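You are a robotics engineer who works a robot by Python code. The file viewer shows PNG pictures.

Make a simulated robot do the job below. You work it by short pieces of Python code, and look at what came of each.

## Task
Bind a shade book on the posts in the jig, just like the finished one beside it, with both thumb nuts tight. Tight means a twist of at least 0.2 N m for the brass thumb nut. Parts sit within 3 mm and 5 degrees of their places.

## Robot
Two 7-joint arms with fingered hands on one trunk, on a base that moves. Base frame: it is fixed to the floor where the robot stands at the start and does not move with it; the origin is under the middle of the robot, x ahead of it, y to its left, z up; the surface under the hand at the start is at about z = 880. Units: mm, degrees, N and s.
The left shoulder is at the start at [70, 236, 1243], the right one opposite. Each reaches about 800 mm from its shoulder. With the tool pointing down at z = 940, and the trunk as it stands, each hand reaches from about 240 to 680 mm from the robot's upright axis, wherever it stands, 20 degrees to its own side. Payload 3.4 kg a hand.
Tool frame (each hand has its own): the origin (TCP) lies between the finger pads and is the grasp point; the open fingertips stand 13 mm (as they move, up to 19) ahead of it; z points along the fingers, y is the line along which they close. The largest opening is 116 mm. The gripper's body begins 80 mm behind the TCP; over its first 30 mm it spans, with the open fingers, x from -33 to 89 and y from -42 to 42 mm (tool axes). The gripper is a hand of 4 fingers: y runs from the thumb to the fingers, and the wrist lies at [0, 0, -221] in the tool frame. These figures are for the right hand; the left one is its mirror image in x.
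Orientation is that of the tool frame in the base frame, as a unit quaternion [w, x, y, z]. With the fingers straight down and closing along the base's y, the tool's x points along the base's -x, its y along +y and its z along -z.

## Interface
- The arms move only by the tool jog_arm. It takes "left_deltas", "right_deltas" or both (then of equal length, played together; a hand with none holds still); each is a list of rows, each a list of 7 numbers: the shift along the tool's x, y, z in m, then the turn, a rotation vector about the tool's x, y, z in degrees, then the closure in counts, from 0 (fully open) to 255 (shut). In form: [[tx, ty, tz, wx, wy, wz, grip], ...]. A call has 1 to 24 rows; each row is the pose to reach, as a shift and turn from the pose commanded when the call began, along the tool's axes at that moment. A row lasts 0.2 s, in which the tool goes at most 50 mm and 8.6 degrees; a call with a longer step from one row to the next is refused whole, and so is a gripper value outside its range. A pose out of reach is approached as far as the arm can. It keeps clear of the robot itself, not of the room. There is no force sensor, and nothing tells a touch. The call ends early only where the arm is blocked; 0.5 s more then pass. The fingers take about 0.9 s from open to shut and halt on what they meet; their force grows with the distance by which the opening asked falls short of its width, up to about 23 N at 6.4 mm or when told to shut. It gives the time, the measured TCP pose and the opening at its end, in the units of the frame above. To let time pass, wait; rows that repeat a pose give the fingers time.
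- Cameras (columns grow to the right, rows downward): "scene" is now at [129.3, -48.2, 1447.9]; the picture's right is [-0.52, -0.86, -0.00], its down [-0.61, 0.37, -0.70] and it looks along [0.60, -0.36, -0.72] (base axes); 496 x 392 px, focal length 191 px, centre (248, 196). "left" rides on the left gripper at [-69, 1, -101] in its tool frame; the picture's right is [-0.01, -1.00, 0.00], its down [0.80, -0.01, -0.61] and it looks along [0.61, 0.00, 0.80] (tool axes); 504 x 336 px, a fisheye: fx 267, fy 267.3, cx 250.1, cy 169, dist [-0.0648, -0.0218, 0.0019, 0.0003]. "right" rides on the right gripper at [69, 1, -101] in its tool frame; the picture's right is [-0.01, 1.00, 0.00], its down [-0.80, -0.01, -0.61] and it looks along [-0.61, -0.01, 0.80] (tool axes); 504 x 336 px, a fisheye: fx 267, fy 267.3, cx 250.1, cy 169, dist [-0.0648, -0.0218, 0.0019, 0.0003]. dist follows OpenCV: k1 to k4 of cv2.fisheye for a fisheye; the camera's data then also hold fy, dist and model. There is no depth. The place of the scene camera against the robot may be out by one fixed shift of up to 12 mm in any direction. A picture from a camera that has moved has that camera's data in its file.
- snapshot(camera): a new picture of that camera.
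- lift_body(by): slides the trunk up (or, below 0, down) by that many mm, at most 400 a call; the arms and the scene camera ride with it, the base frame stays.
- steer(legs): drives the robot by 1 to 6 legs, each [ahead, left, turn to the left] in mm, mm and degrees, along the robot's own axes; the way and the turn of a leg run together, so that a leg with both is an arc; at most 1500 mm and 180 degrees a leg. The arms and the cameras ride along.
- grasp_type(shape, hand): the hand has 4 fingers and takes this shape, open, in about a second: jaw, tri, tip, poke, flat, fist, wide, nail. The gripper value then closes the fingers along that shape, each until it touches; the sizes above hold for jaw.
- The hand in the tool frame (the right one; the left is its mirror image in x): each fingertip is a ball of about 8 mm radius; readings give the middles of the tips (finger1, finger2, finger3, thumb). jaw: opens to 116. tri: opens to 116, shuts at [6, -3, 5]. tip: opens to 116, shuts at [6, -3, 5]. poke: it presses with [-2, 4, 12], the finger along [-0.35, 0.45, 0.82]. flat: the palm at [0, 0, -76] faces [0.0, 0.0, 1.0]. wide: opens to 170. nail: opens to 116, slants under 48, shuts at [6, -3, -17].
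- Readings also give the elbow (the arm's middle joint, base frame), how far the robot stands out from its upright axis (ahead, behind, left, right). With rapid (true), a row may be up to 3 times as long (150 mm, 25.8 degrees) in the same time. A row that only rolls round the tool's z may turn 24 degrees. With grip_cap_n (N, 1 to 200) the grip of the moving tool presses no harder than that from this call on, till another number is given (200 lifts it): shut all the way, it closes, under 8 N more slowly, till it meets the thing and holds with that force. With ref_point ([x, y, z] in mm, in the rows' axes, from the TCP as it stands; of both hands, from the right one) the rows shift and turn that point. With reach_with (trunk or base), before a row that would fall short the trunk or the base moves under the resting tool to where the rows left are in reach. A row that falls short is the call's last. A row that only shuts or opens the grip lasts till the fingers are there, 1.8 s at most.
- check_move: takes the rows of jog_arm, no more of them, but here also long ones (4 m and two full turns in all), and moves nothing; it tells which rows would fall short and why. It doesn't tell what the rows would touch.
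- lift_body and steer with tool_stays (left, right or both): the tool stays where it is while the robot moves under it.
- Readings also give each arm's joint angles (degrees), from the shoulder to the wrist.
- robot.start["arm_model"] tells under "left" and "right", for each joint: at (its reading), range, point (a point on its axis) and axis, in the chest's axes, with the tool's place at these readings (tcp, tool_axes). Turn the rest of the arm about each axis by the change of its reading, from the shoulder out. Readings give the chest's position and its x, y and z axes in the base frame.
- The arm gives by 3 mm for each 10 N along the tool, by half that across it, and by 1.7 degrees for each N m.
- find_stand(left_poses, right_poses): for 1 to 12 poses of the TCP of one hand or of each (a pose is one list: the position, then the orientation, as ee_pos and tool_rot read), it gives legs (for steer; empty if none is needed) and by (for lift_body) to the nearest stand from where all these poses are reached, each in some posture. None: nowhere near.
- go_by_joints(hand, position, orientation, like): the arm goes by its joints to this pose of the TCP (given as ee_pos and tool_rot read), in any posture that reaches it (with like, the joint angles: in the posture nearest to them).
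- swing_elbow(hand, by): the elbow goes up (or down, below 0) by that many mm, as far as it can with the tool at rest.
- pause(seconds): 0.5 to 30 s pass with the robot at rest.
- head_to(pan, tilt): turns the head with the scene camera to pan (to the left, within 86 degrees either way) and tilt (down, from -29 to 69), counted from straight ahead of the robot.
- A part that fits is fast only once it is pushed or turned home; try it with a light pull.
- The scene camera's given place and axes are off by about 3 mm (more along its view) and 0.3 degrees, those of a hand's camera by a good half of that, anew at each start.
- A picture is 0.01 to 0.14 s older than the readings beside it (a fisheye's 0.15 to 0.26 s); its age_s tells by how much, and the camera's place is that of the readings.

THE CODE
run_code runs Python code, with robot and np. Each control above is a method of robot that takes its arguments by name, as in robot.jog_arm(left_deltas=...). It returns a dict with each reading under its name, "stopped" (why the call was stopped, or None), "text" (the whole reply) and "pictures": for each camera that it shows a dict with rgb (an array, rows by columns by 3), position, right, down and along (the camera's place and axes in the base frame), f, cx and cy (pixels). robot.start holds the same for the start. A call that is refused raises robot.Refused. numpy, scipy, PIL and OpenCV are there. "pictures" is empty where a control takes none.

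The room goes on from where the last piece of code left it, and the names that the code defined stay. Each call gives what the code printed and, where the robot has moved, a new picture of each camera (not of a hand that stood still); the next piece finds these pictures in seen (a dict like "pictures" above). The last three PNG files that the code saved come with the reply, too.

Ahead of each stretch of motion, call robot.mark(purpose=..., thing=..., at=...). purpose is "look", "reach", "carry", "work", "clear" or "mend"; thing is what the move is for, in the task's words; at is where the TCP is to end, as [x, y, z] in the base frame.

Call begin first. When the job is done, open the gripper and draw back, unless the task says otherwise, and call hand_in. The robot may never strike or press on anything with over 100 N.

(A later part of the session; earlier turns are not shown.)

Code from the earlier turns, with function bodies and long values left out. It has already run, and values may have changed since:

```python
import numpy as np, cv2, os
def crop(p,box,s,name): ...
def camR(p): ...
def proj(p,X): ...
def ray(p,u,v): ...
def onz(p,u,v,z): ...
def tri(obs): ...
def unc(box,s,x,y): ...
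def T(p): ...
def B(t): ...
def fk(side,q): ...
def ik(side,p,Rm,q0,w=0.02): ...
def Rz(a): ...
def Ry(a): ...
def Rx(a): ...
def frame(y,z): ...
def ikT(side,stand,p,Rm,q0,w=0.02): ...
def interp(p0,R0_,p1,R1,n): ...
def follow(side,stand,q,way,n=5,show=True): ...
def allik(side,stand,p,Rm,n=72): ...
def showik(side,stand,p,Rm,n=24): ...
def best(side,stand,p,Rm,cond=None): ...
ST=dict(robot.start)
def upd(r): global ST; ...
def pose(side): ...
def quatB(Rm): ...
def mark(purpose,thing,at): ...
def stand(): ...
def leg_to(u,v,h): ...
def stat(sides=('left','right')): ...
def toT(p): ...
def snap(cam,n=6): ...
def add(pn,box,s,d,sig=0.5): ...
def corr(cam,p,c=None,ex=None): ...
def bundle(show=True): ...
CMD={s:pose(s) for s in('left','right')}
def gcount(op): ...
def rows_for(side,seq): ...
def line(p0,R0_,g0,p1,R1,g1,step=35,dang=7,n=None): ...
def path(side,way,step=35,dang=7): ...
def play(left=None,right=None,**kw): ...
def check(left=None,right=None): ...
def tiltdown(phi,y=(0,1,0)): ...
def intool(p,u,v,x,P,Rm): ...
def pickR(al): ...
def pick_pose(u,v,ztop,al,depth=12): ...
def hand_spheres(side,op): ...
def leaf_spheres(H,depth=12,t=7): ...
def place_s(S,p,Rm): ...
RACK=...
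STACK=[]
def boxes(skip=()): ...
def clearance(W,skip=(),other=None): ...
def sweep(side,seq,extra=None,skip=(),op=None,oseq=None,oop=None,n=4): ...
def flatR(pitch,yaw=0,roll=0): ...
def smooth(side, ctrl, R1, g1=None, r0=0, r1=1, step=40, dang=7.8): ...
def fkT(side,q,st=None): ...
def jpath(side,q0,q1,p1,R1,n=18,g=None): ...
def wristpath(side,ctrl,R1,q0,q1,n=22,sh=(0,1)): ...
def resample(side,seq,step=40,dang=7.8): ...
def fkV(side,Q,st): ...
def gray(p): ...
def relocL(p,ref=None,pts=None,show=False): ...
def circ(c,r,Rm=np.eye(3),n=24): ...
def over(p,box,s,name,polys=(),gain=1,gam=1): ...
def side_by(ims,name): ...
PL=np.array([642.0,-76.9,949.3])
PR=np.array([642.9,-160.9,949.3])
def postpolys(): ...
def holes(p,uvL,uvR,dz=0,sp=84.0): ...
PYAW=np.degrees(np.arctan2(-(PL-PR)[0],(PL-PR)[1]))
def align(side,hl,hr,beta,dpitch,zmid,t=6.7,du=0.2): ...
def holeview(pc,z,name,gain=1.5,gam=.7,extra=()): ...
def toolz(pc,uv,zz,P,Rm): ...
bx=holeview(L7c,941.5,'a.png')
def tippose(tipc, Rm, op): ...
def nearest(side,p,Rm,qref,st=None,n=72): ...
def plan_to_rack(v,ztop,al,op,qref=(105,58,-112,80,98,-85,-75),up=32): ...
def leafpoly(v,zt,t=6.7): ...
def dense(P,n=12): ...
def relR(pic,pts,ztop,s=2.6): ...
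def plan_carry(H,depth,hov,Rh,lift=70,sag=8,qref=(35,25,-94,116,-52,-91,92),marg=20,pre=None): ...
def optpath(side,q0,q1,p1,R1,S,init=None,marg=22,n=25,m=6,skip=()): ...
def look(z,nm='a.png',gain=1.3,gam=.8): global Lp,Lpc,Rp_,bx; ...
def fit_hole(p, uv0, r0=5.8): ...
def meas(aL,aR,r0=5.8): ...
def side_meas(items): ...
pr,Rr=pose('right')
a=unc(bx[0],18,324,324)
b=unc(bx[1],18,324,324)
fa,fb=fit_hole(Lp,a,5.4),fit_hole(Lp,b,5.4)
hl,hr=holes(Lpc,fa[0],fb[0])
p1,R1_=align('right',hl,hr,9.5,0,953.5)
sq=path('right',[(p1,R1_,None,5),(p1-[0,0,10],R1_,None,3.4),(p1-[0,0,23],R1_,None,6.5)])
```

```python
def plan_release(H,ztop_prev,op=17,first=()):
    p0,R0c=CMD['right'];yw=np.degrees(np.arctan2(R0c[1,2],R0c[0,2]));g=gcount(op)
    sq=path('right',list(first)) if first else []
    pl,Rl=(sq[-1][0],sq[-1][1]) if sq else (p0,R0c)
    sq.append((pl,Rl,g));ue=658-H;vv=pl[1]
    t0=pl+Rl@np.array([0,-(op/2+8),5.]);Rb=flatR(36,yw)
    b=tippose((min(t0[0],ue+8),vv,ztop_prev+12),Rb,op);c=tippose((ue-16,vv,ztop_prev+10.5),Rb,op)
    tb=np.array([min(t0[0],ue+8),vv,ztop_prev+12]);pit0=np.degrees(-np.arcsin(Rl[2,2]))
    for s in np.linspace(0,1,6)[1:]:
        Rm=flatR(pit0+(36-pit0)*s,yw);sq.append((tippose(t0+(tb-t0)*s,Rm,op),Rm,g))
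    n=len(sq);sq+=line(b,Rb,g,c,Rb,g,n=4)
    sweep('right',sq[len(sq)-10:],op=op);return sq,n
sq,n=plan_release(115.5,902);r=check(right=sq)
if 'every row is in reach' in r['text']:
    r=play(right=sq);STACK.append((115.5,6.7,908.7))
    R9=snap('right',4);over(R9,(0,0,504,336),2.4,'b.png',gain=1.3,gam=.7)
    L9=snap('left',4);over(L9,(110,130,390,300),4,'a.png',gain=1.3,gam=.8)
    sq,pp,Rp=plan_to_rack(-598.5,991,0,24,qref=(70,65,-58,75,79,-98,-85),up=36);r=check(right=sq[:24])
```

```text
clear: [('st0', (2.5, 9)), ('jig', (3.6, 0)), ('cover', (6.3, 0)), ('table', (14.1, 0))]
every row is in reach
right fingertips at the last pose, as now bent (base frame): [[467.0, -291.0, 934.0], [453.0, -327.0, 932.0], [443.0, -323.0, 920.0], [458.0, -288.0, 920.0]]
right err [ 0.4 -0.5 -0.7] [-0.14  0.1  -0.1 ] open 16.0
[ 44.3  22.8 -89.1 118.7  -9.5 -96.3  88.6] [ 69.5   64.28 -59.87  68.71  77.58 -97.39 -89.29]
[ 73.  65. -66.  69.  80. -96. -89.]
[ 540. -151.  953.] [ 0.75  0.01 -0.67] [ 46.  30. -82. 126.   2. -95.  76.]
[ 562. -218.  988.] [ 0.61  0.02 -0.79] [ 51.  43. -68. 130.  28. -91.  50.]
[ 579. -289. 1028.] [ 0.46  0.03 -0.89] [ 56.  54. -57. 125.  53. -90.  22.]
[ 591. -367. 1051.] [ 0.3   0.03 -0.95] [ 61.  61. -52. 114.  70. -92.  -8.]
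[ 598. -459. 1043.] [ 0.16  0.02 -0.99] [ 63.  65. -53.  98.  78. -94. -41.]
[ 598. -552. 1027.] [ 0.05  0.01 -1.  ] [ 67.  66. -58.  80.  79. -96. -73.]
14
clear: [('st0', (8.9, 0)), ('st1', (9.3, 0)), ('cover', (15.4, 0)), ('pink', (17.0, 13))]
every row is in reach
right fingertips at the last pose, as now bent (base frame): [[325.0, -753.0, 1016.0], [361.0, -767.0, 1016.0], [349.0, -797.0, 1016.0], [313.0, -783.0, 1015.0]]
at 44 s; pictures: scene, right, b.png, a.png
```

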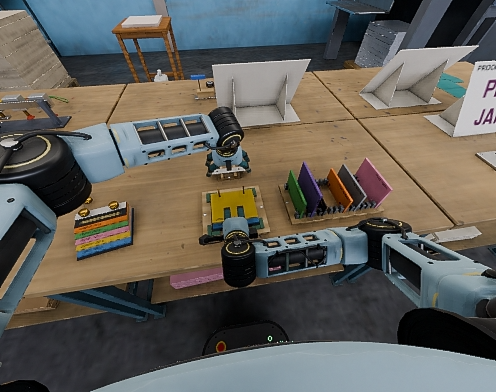

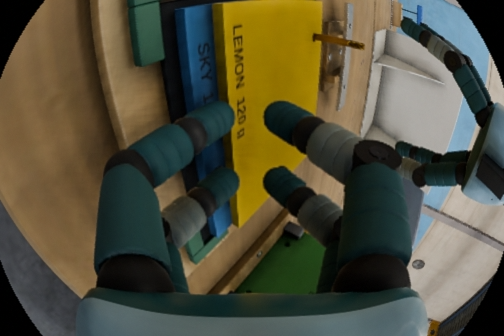

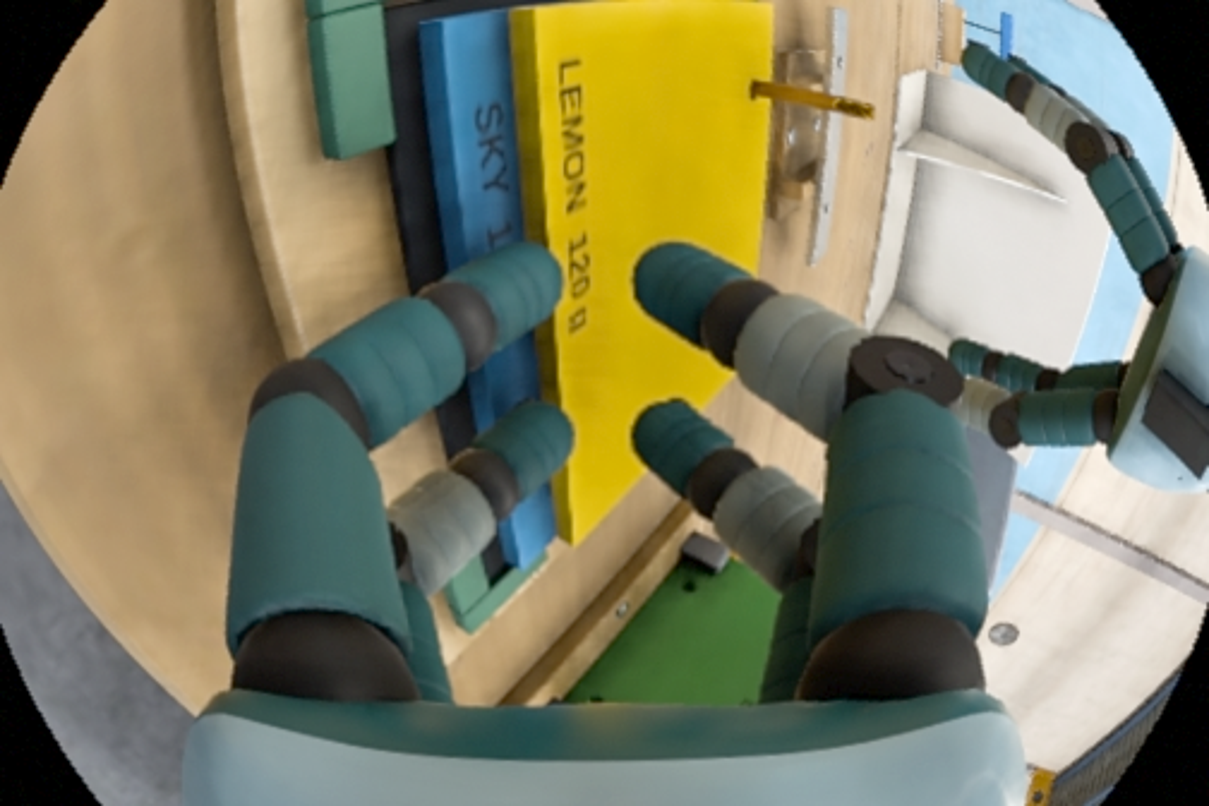

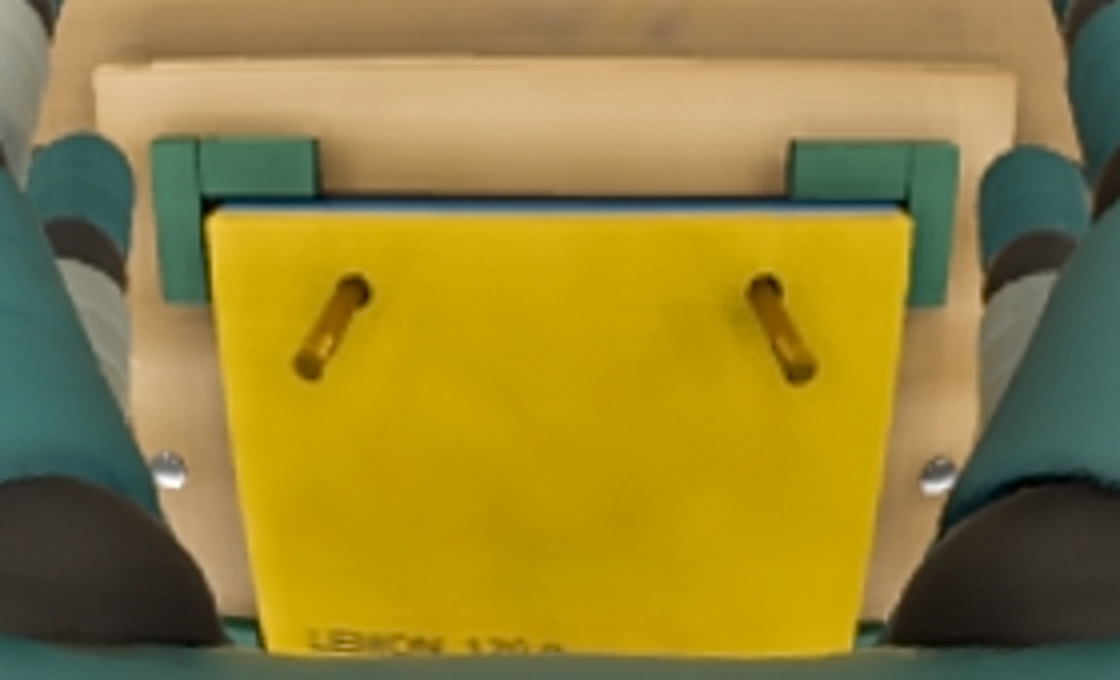

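```python
mark('reach','pink leaf',pp)
r=play(right=sq);stat(['right'])
Ra_=snap('right',4)
over(corr('right',Ra_),(0,0,504,336),2.6,'a.png',[(dense(leafpoly(*RACK[k])),'red') for k in RACK])
```

```text
right err [-0.2 -2.3 -0.1] [ 0.25 -0.07 -0.28] open 23.3
t 48.6 stand [  94.2 -103.    -0.6 1246.1]
right [ 596.3 -600.8 1019.9] x [-1.    0.01 -0.  ] z [ 0.  0. -1.] open 23.3 q [71.9, 67.2, -64.8, 71.9, 80.8, -95.6, -87.4] elbow [ 289. -583. 1218.]
at 49 s; pictures: scene, right, a.png
```

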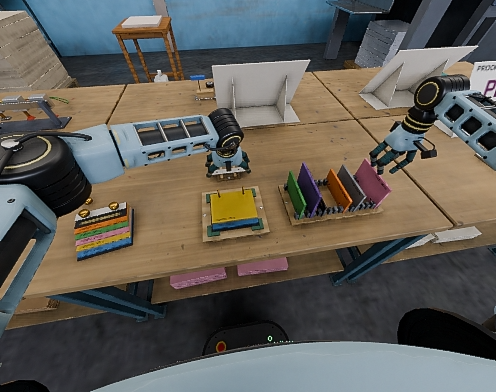

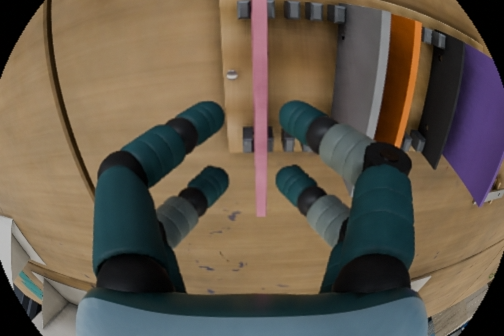

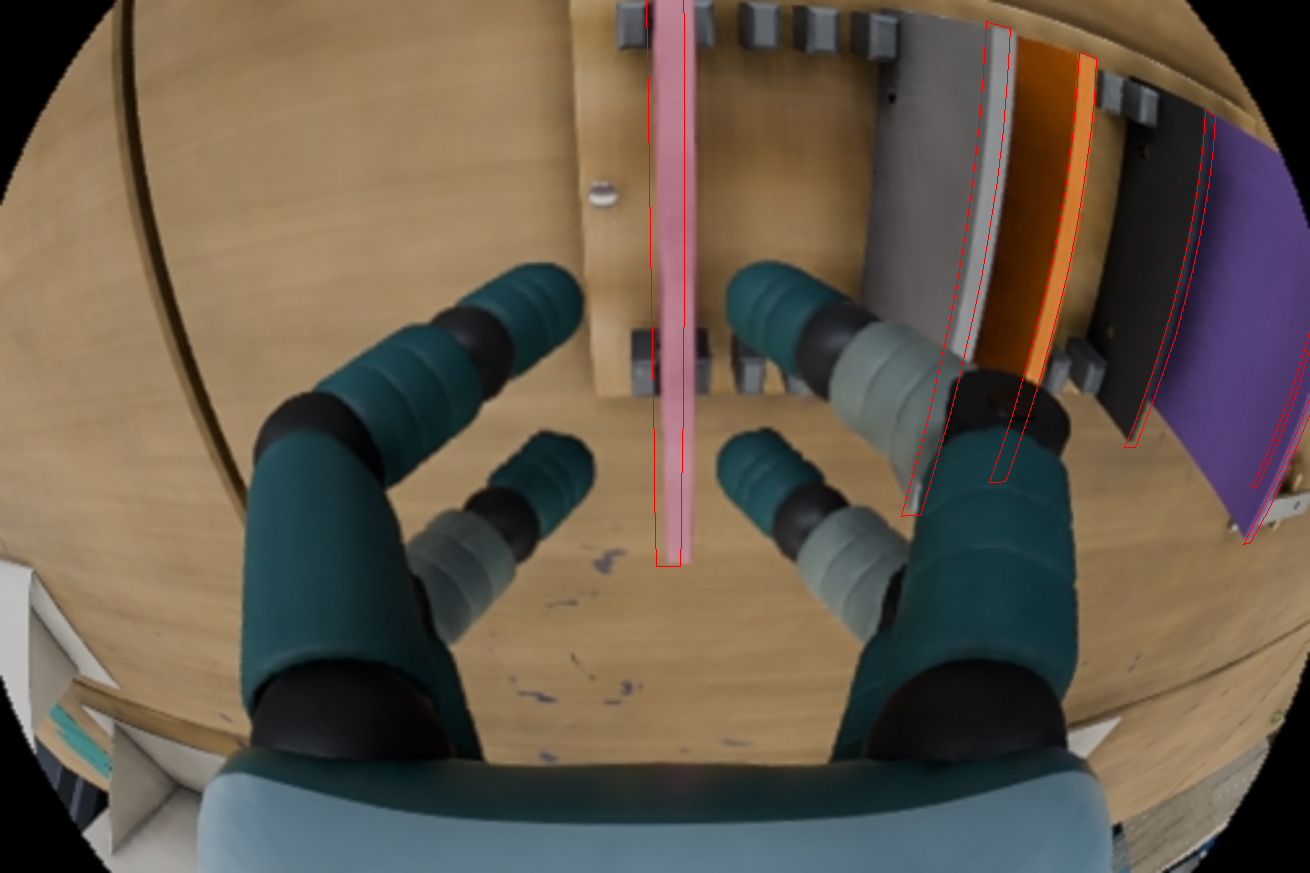

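```python
v,yw,X=relR(Ra_,[(675,5),(678,300),(679,562)],991)
pp,Rp=pick_pose(X[-1,0]-73,v-1.0,991,0,13);Rp=Rz(yw)@Rp;print(pp)
sq=path('right',[(pp+[0,0,20],Rp),(pp,Rp,None,10)],step=17);sq.append((pp,Rp,255))
sweep('right',sq[:-1],skip=('pink',))
r=play(right=sq);stat(['right']);print(ST['right_fingertips'])
RACK.pop('pink')
hov=np.array([561,-119.8,983.]);Rh=flatR(6,PYAW)
p0=CMD['right'][0]
sq=plan_carry(100,13,hov,Rh,pre=path('right',[(p0+[0,0,8],None,None,8),(p0+[0,0,32],None,None,12),(p0+[0,0,80],None,None,25)]));r=check(right=sq[:24])
```

```text
[[529.0, -593.2, 991.2], [590.8, -592.6, 991.1], [669.2, -591.3, 991.0]] V -592.39 yaw 0.79
[ 596.23 -593.39  983.  ]
clear: [('gray', (33.8, 3)), ('slots', (65.0, 3)), ('slots2', (65.5, 3)), ('orange', (73.2, 3))]
right err [ 0.1 -0.9  0. ] [ 0.34  0.07 -0.01] open 2.8
t 51.6 stand [  94.2 -103.    -0.6 1246. ]
right [ 596.4 -594.3  983. ] x [-1.   -0.01  0.  ] z [-0.    0.01 -1.  ] open 2.8 q [67.5, 67.0, -65.5, 72.8, 80.9, -90.8, -87.2] elbow [ 289. -583. 1207.]
[[18.6, 8.6, 3.6], [-19.4, 8.8, 3.9], [-19.1, -7.7, 3.9], [18.1, -6.3, 3.6]]
[  76.   64.  -63.   69.   79. -102.  -89.] [ 39.  24. -92. 112. -46. -89.  93.]
[ 600. -556. 1081.] [ 0.06  0.03 -1.  ] [  75.   65.  -58.   77.   81. -102.  -76.]
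[ 604. -481. 1115.] [ 0.19  0.08 -0.98] [  71.   66.  -51.   92.   83. -100.  -49.]
[ 604. -407. 1131.] [ 0.35  0.09 -0.93] [ 67.  64. -46. 107.  79. -95. -23.]
[ 602. -336. 1115.] [ 0.5   0.07 -0.86] [ 61.  59. -46. 121.  65. -91.   4.]
[ 594. -270. 1079.] [ 0.66  0.04 -0.75] [ 54.  51. -53. 130.  41. -90.  29.]
[ 576. -212. 1046.] [ 0.8   0.03 -0.6 ] [ 48.  43. -66. 135.  12. -91.  51.]
[ 558. -166. 1021.] [ 0.92  0.02 -0.38] [ 44.  35. -81. 131. -18. -91.  72.]
[ 561. -120.  983.] [ 0.99  0.01 -0.1 ] [ 39.  24. -92. 112. -46. -89.  93.]
5 17
clear: [('gray', (16.6, 1)), ('other', (16.9, 13)), ('purple', (18.7, 5)), ('pL', (20.5, 16))]
every row is in reach
right fingertips at the last pose, as now bent (base frame): [[490.0, -300.0, 992.0], [476.0, -336.0, 991.0], [475.0, -335.0, 976.0], [488.0, -300.0, 976.0]]
at 52 s; pictures: scene, right
```

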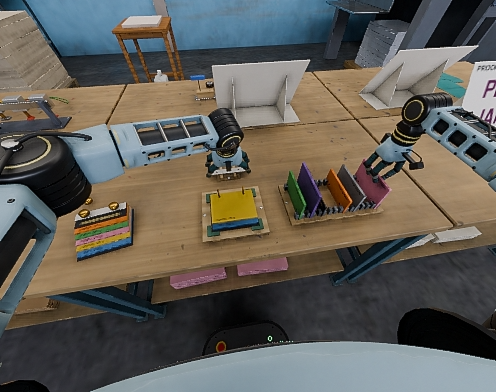

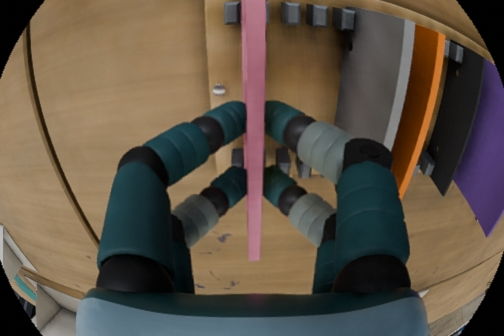

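```python
mark('carry','pink leaf',(561,-120,950))
r=play(right=sq);stat(['right'])
look(973)
```

```text
right err [-1.9  0.5  2.6] [-0.11  0.27 -0.1 ] open 3.1
t 57.2 stand [  94.2 -103.    -0.6 1244.5]
right [ 559.1 -119.3  985.6] x [-0.01  1.   -0.  ] z [ 0.99  0.01 -0.11] open 3.1 q [46.7, 22.7, -99.5, 113.6, -40.7, -95.3, 96.1] elbow [ 351. -422. 1059.]
reloc 15 [-0.35  0.21  0.67 -0.05  0.11  0.04] rms px 0.45
[(160, 220, 196, 256), (299, 221, 335, 257)]
at 57 s; pictures: scene, right, a.png, b.png
```

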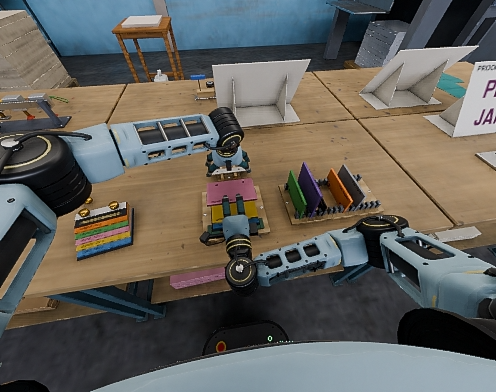

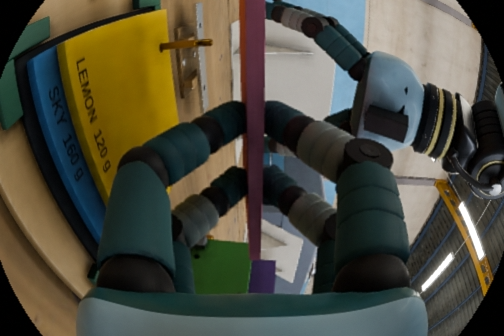

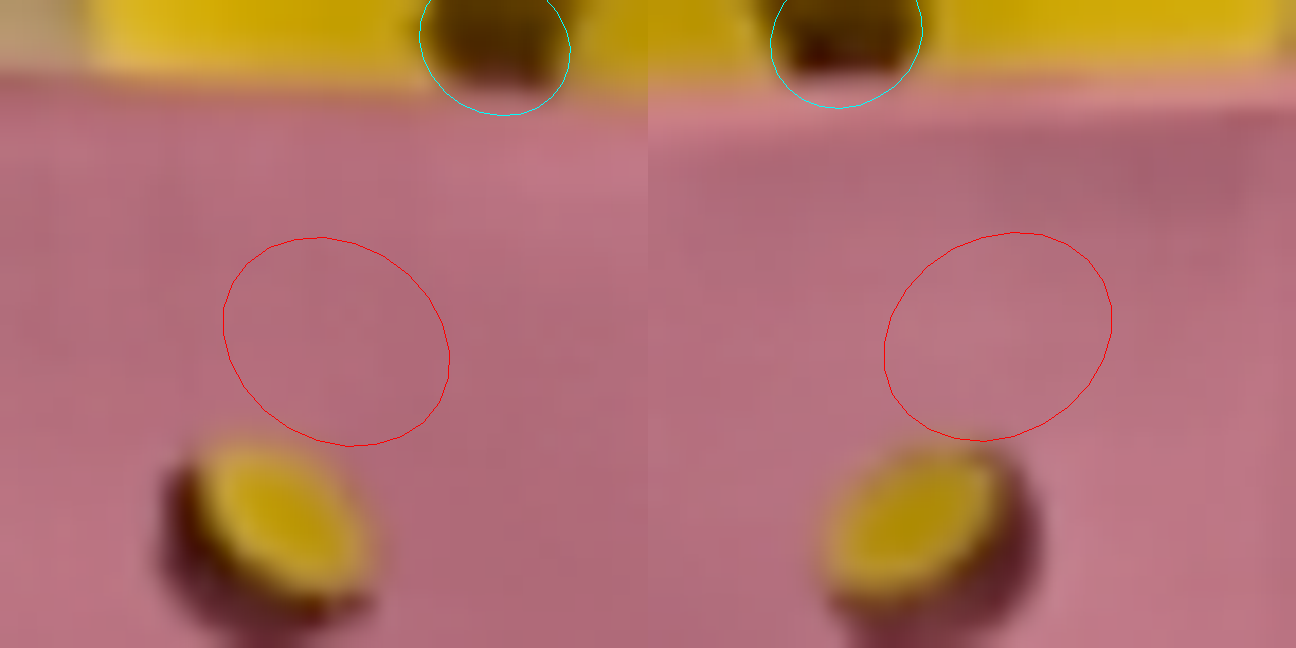

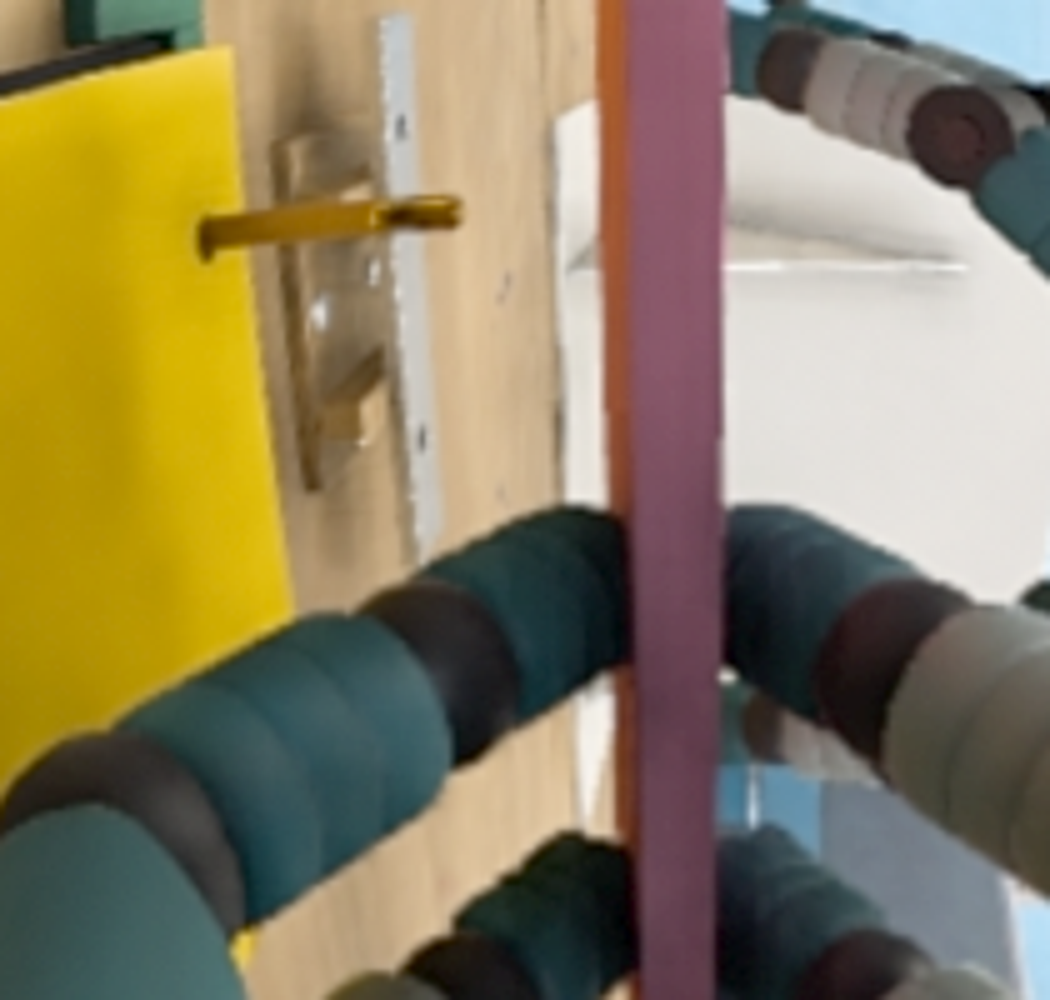

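```python
hl,hr=meas((268,540),(933,540))
side_meas([('tip',(460,210),86),('far edge',(600,200),92),('near under',(631,200),-8),('near top',(725,200),-8),('yellow top',(203,238),90)])
p1,R1_=align('right',hl,hr,9.6,1.5,955)
sq=path('right',[(p1,R1_)],step=7);r=play(right=sq)
def refine(z,r0=5.4):
    look(z);a=unc(bx[0],18,324,324);b=unc(bx[1],18,324,324);fa,fb=fit_hole(Lp,a,r0),fit_hole(Lp,b,r0);print(fa,fb);hl,hr=holes(Lpc,fa[0],fb[0]);print(hl,hr);return hl,hr
hl,hr=refine(958.3)
```

```text
[174.42 249.53] (array([174.15, 250.  ]), (10.5, 12.4)) [314.36 250.53] (array([314.44, 251.12]), (10.7, 13.0))
by eye (array([635.83, -74.66, 976.18]), array([ 636.88, -158.65,  976.18])) fit (array([635.77, -74.61, 976.69]), array([ 636.76, -158.61,  976.69]))
tip [ 38.  -24.8  86. ]
far edge [37.5 -5.5 92. ]
near under [53.3  0.8 -8. ]
near top [53.3  7.2 -8. ]
yellow top [ 37.2 -64.6  90. ]
hole mid [ 635.75 -116.63  973.14] off [-6.9   2.27 18.14] yaw err 0.08
right err [2.  0.1 1. ] [ 0.24 -0.28 -0.1 ] open 3.1
reloc 15 [-0.23  0.01  0.62 -0.06  0.16  0.06] rms px 0.42
[(165, 210, 201, 246), (294, 211, 330, 247)]
(array([181.45, 224.83]), (10.5, 11.9)) (array([312.82, 225.58]), (10.3, 12.1))
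[645.28 -76.4  959.96] [ 646.19 -160.39  959.96]
at 58 s; pictures: scene, right, a.png, b.png
```

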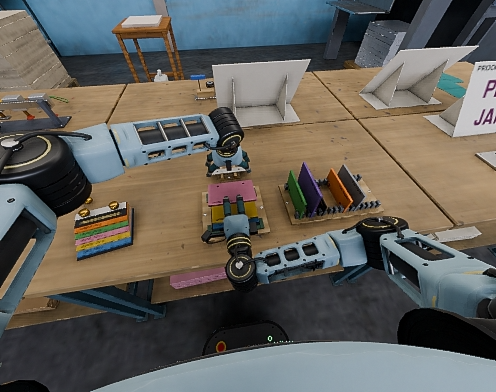

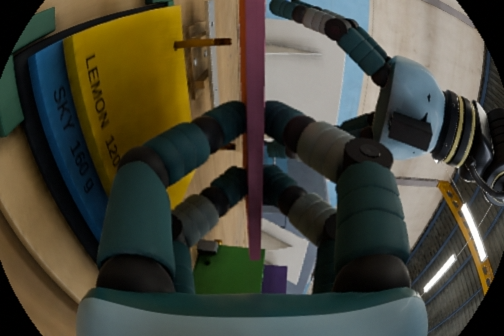

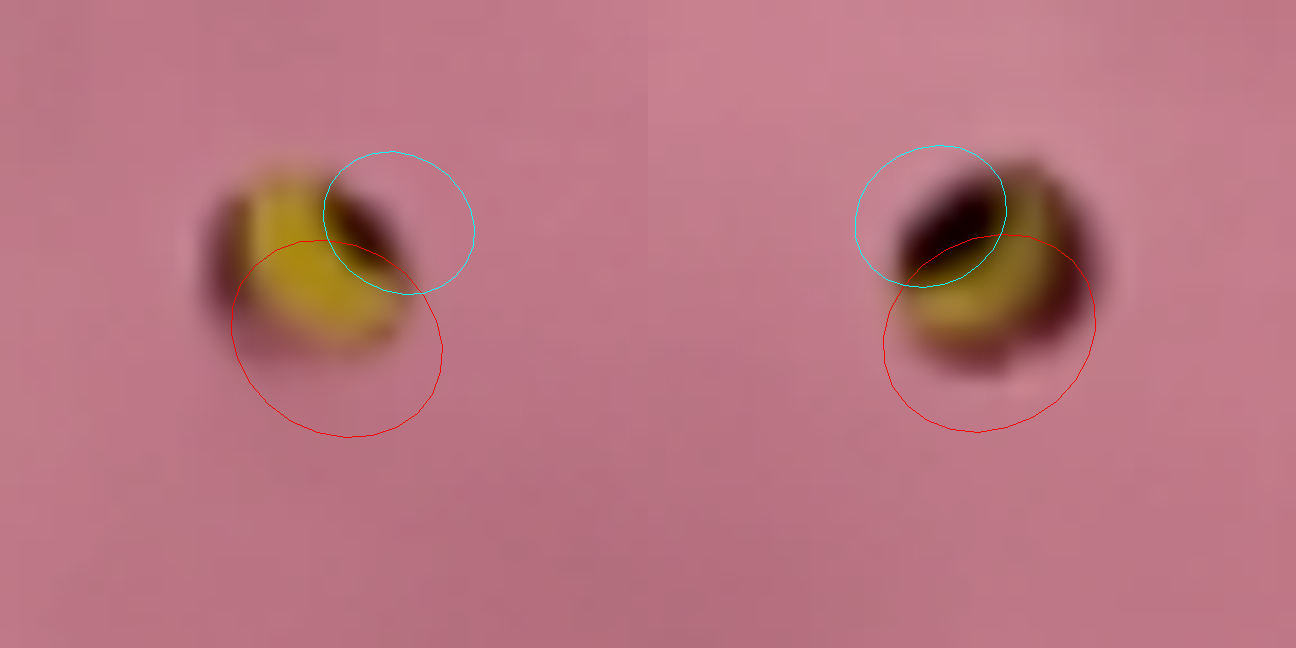

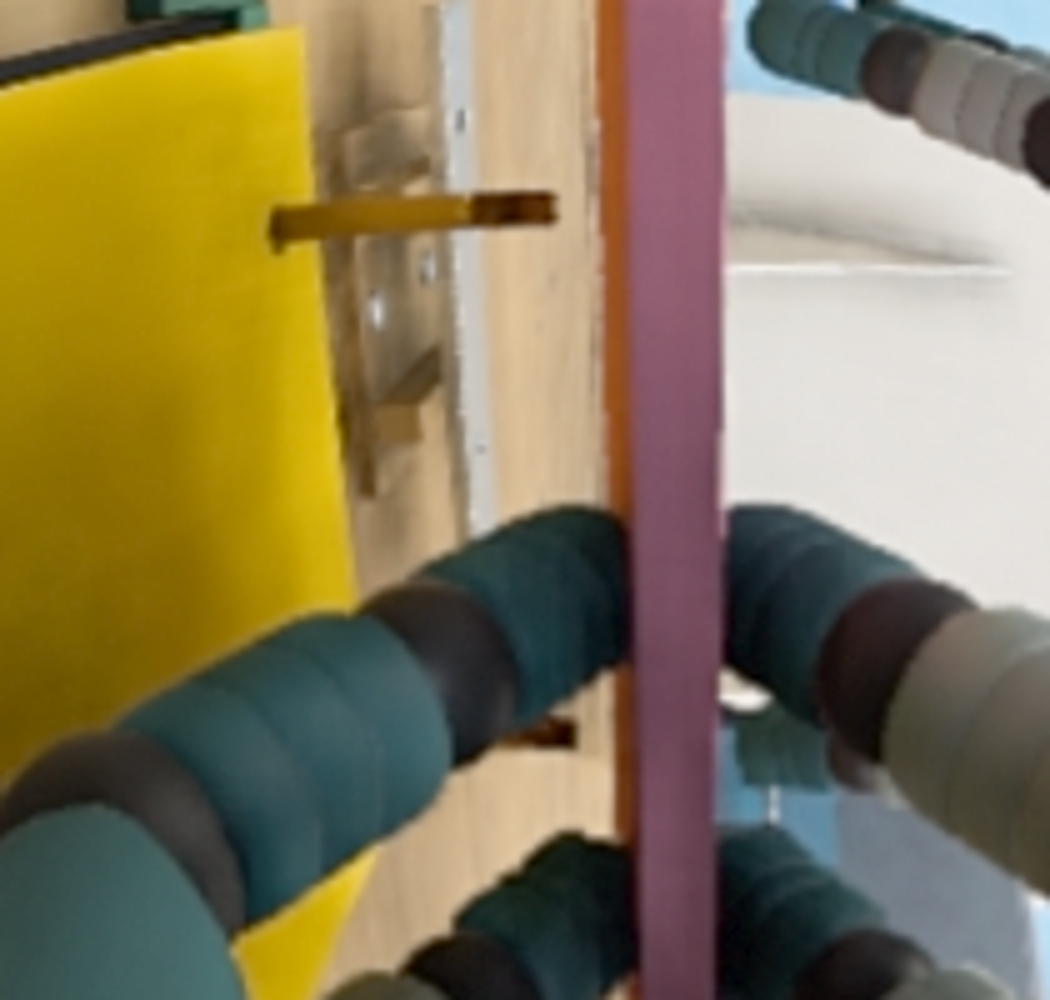

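```python
p1,R1_=align('right',hl,hr,11,0,953.5)
sq=path('right',[(p1,R1_)],step=7);r=play(right=sq)
hl,hr=refine(956.8)
```

```text
hole mid [ 645.1  -118.39  956.67] off [2.45 0.51 3.17] yaw err 0.0
right err [ 2.6 -0.2  0.4] [ 0.24 -0.28 -0.1 ] open 3.1
reloc 15 [-0.15 -0.05  0.63 -0.06  0.17  0.07] rms px 0.44
[(166, 209, 202, 245), (294, 210, 330, 246)]
(array([186.19, 223.91]), (10.3, 11.1)) (array([313.25, 223.77]), (10.1, 11.4))
[643.48 -77.95 954.28] [ 644.88 -161.94  954.28]
at 59 s; pictures: scene, right, a.png, b.png
```

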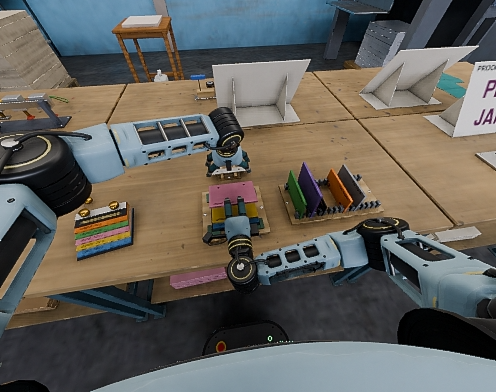

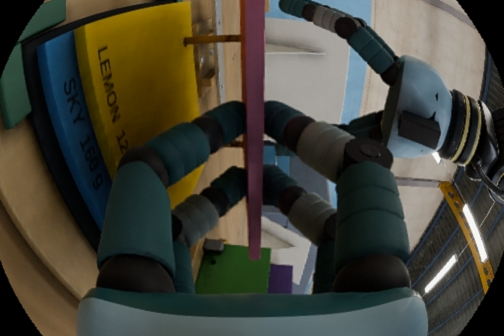

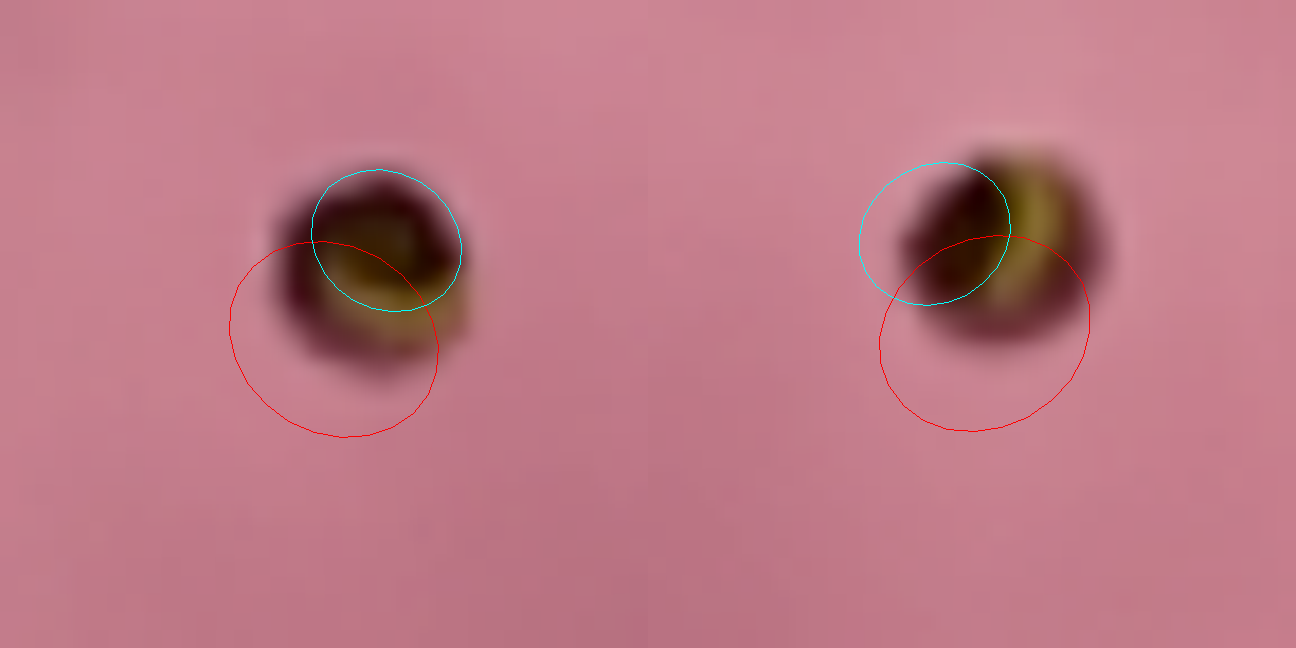

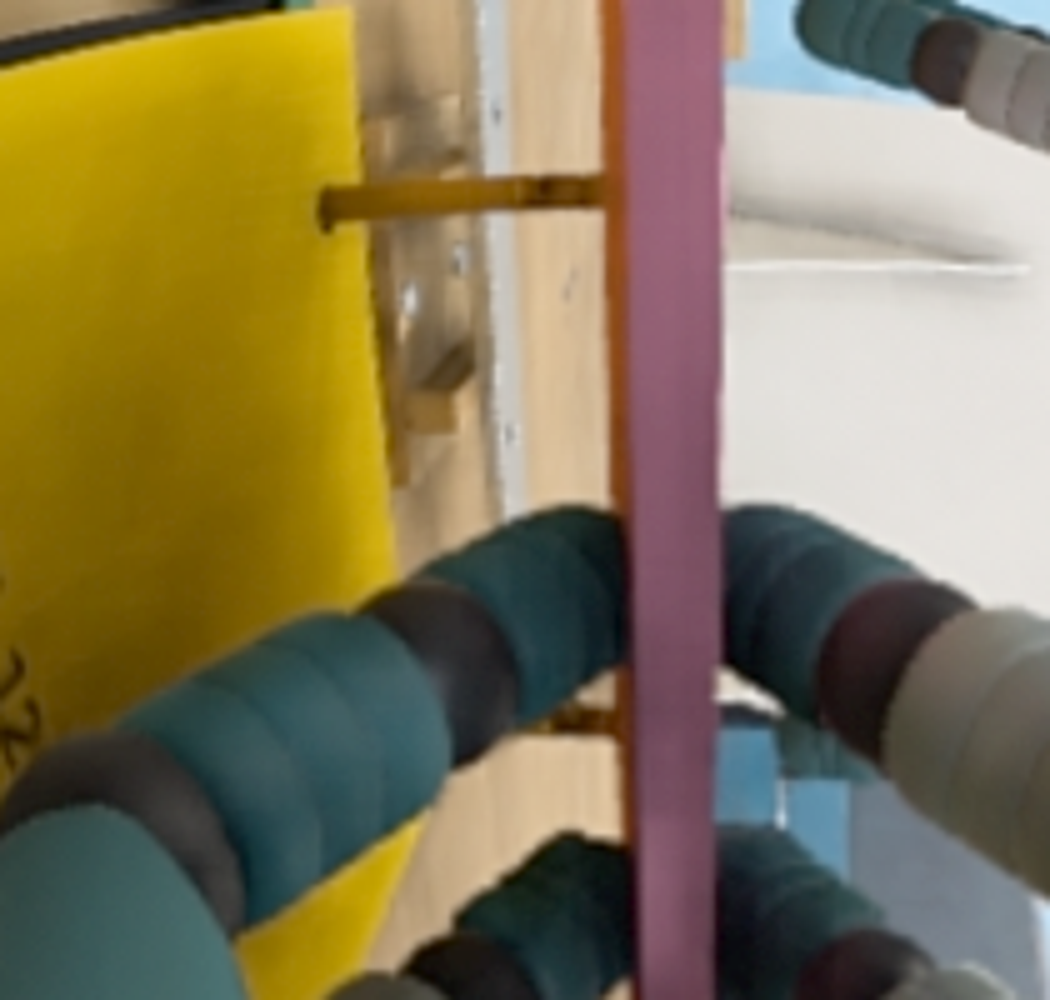

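```python
p0,R0c=CMD['right'];p1=p0+[-0.5,1.0,0]
sq=path('right',[(p1,None,None,5),(p1-[0,0,11],None,None,2.8)]);sweep('right',sq,op=4)
r=play(right=sq);stat(['right']);look(943)
```

```text
clear: [('st0', (4.7, 4)), ('st1', (6.3, 4)), ('cover', (11.2, 4)), ('jig', (16.2, 4))]
right err [ 1.2  0.5 -0.2] [ 0.24 -0.28 -0.1 ] open 3.1
t 60.1 stand [  94.3 -103.    -0.6 1243.7]
right [ 566.4 -121.   952.4] x [-0.01  1.    0.  ] z [ 0.99  0.01 -0.13] open 3.1 q [45.6, 22.2, -100.9, 108.3, -41.0, -92.7, 100.4] elbow [ 347. -417. 1056.]
reloc 15 [-0.3   0.08  0.49 -0.07  0.11  0.06] rms px 0.42
[(170, 201, 206, 237), (289, 202, 325, 238)]
at 60 s; pictures: scene, right, a.png, b.png
```

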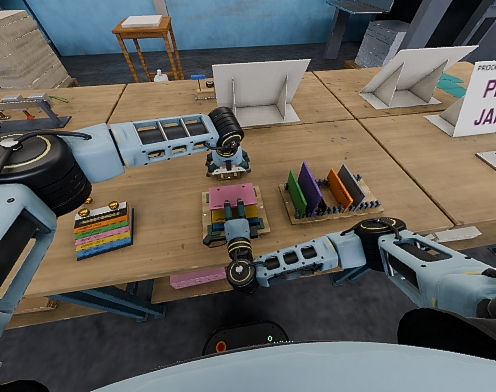

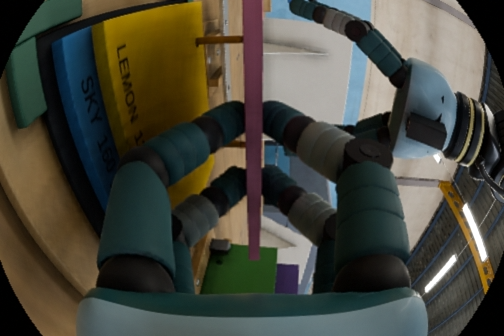

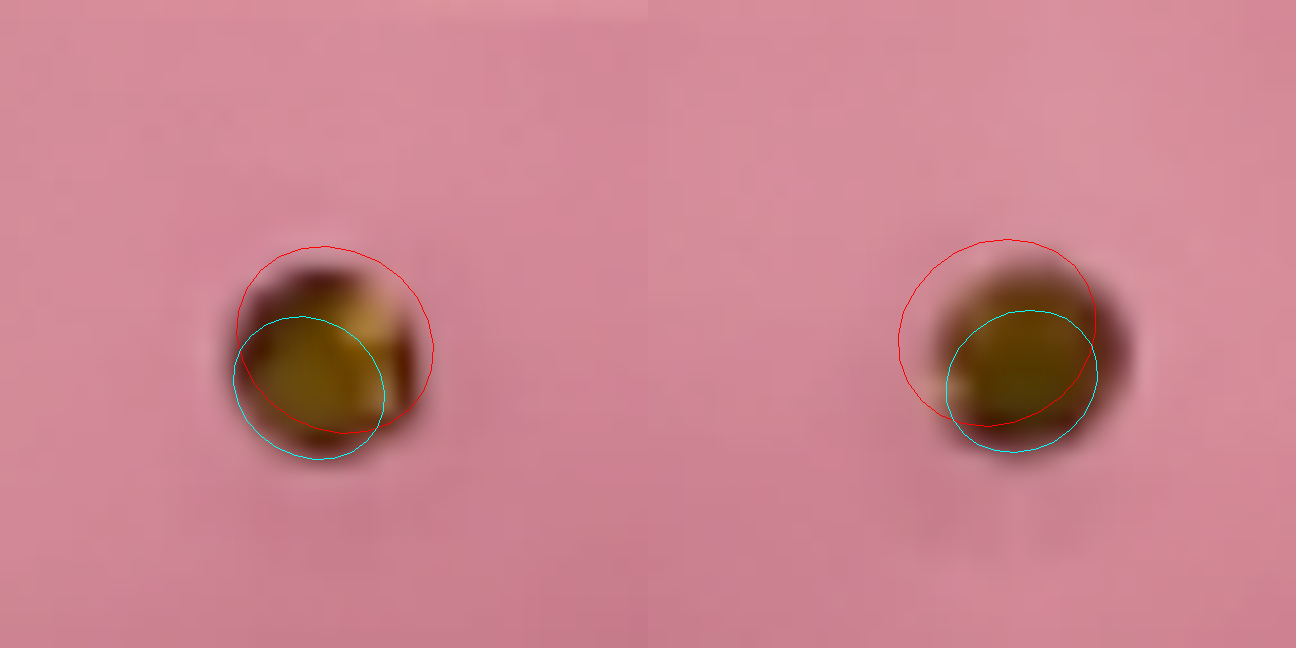

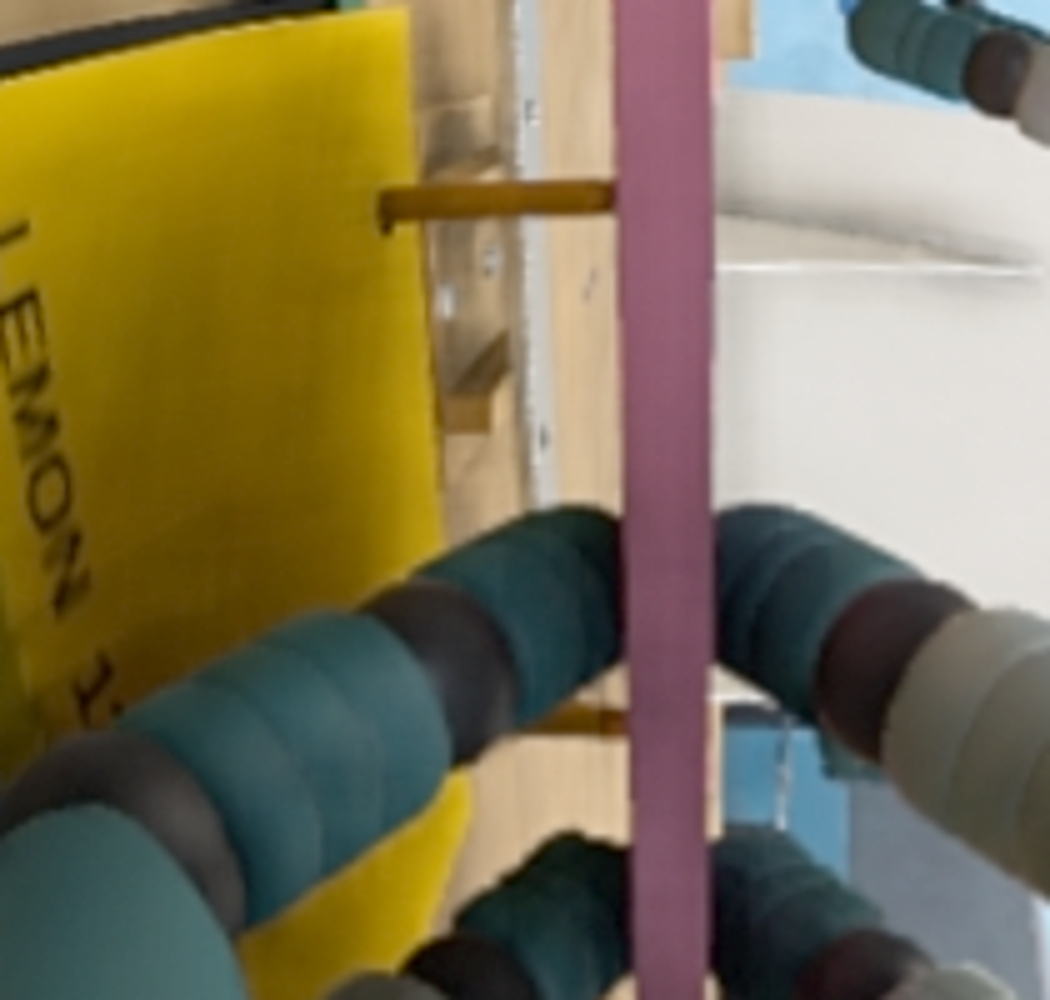

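```python
p0,R0c=CMD['right']
sq,n=plan_release(100,908.7,first=[(p0+[-0.5,0,0],flatR(10,PYAW))]);r=check(right=sq)
if 'every row is in reach' in r['text']:
    r=play(right=sq[:n])
    R9=snap('right',4);over(R9,(0,0,504,336),2.4,'b.png',gain=1.3,gam=.7)
    L9=snap('left',4);over(L9,(110,130,390,300),4,'a.png',gain=1.3,gam=.8)
```

```text
clear: [('st0', (2.0, 0)), ('st1', (2.5, 9)), ('cover', (8.3, 0)), ('jig', (13.3, 0))]
every row is in reach
right fingertips at the last pose, as now bent (base frame): [[480.0, -298.0, 940.0], [467.0, -334.0, 940.0], [458.0, -330.0, 927.0], [471.0, -294.0, 927.0]]
right err [-1.8  1.   0. ] [-0.21  0.02  0.28] open 17.2
at 62 s; pictures: scene, right, b.png, a.png
```

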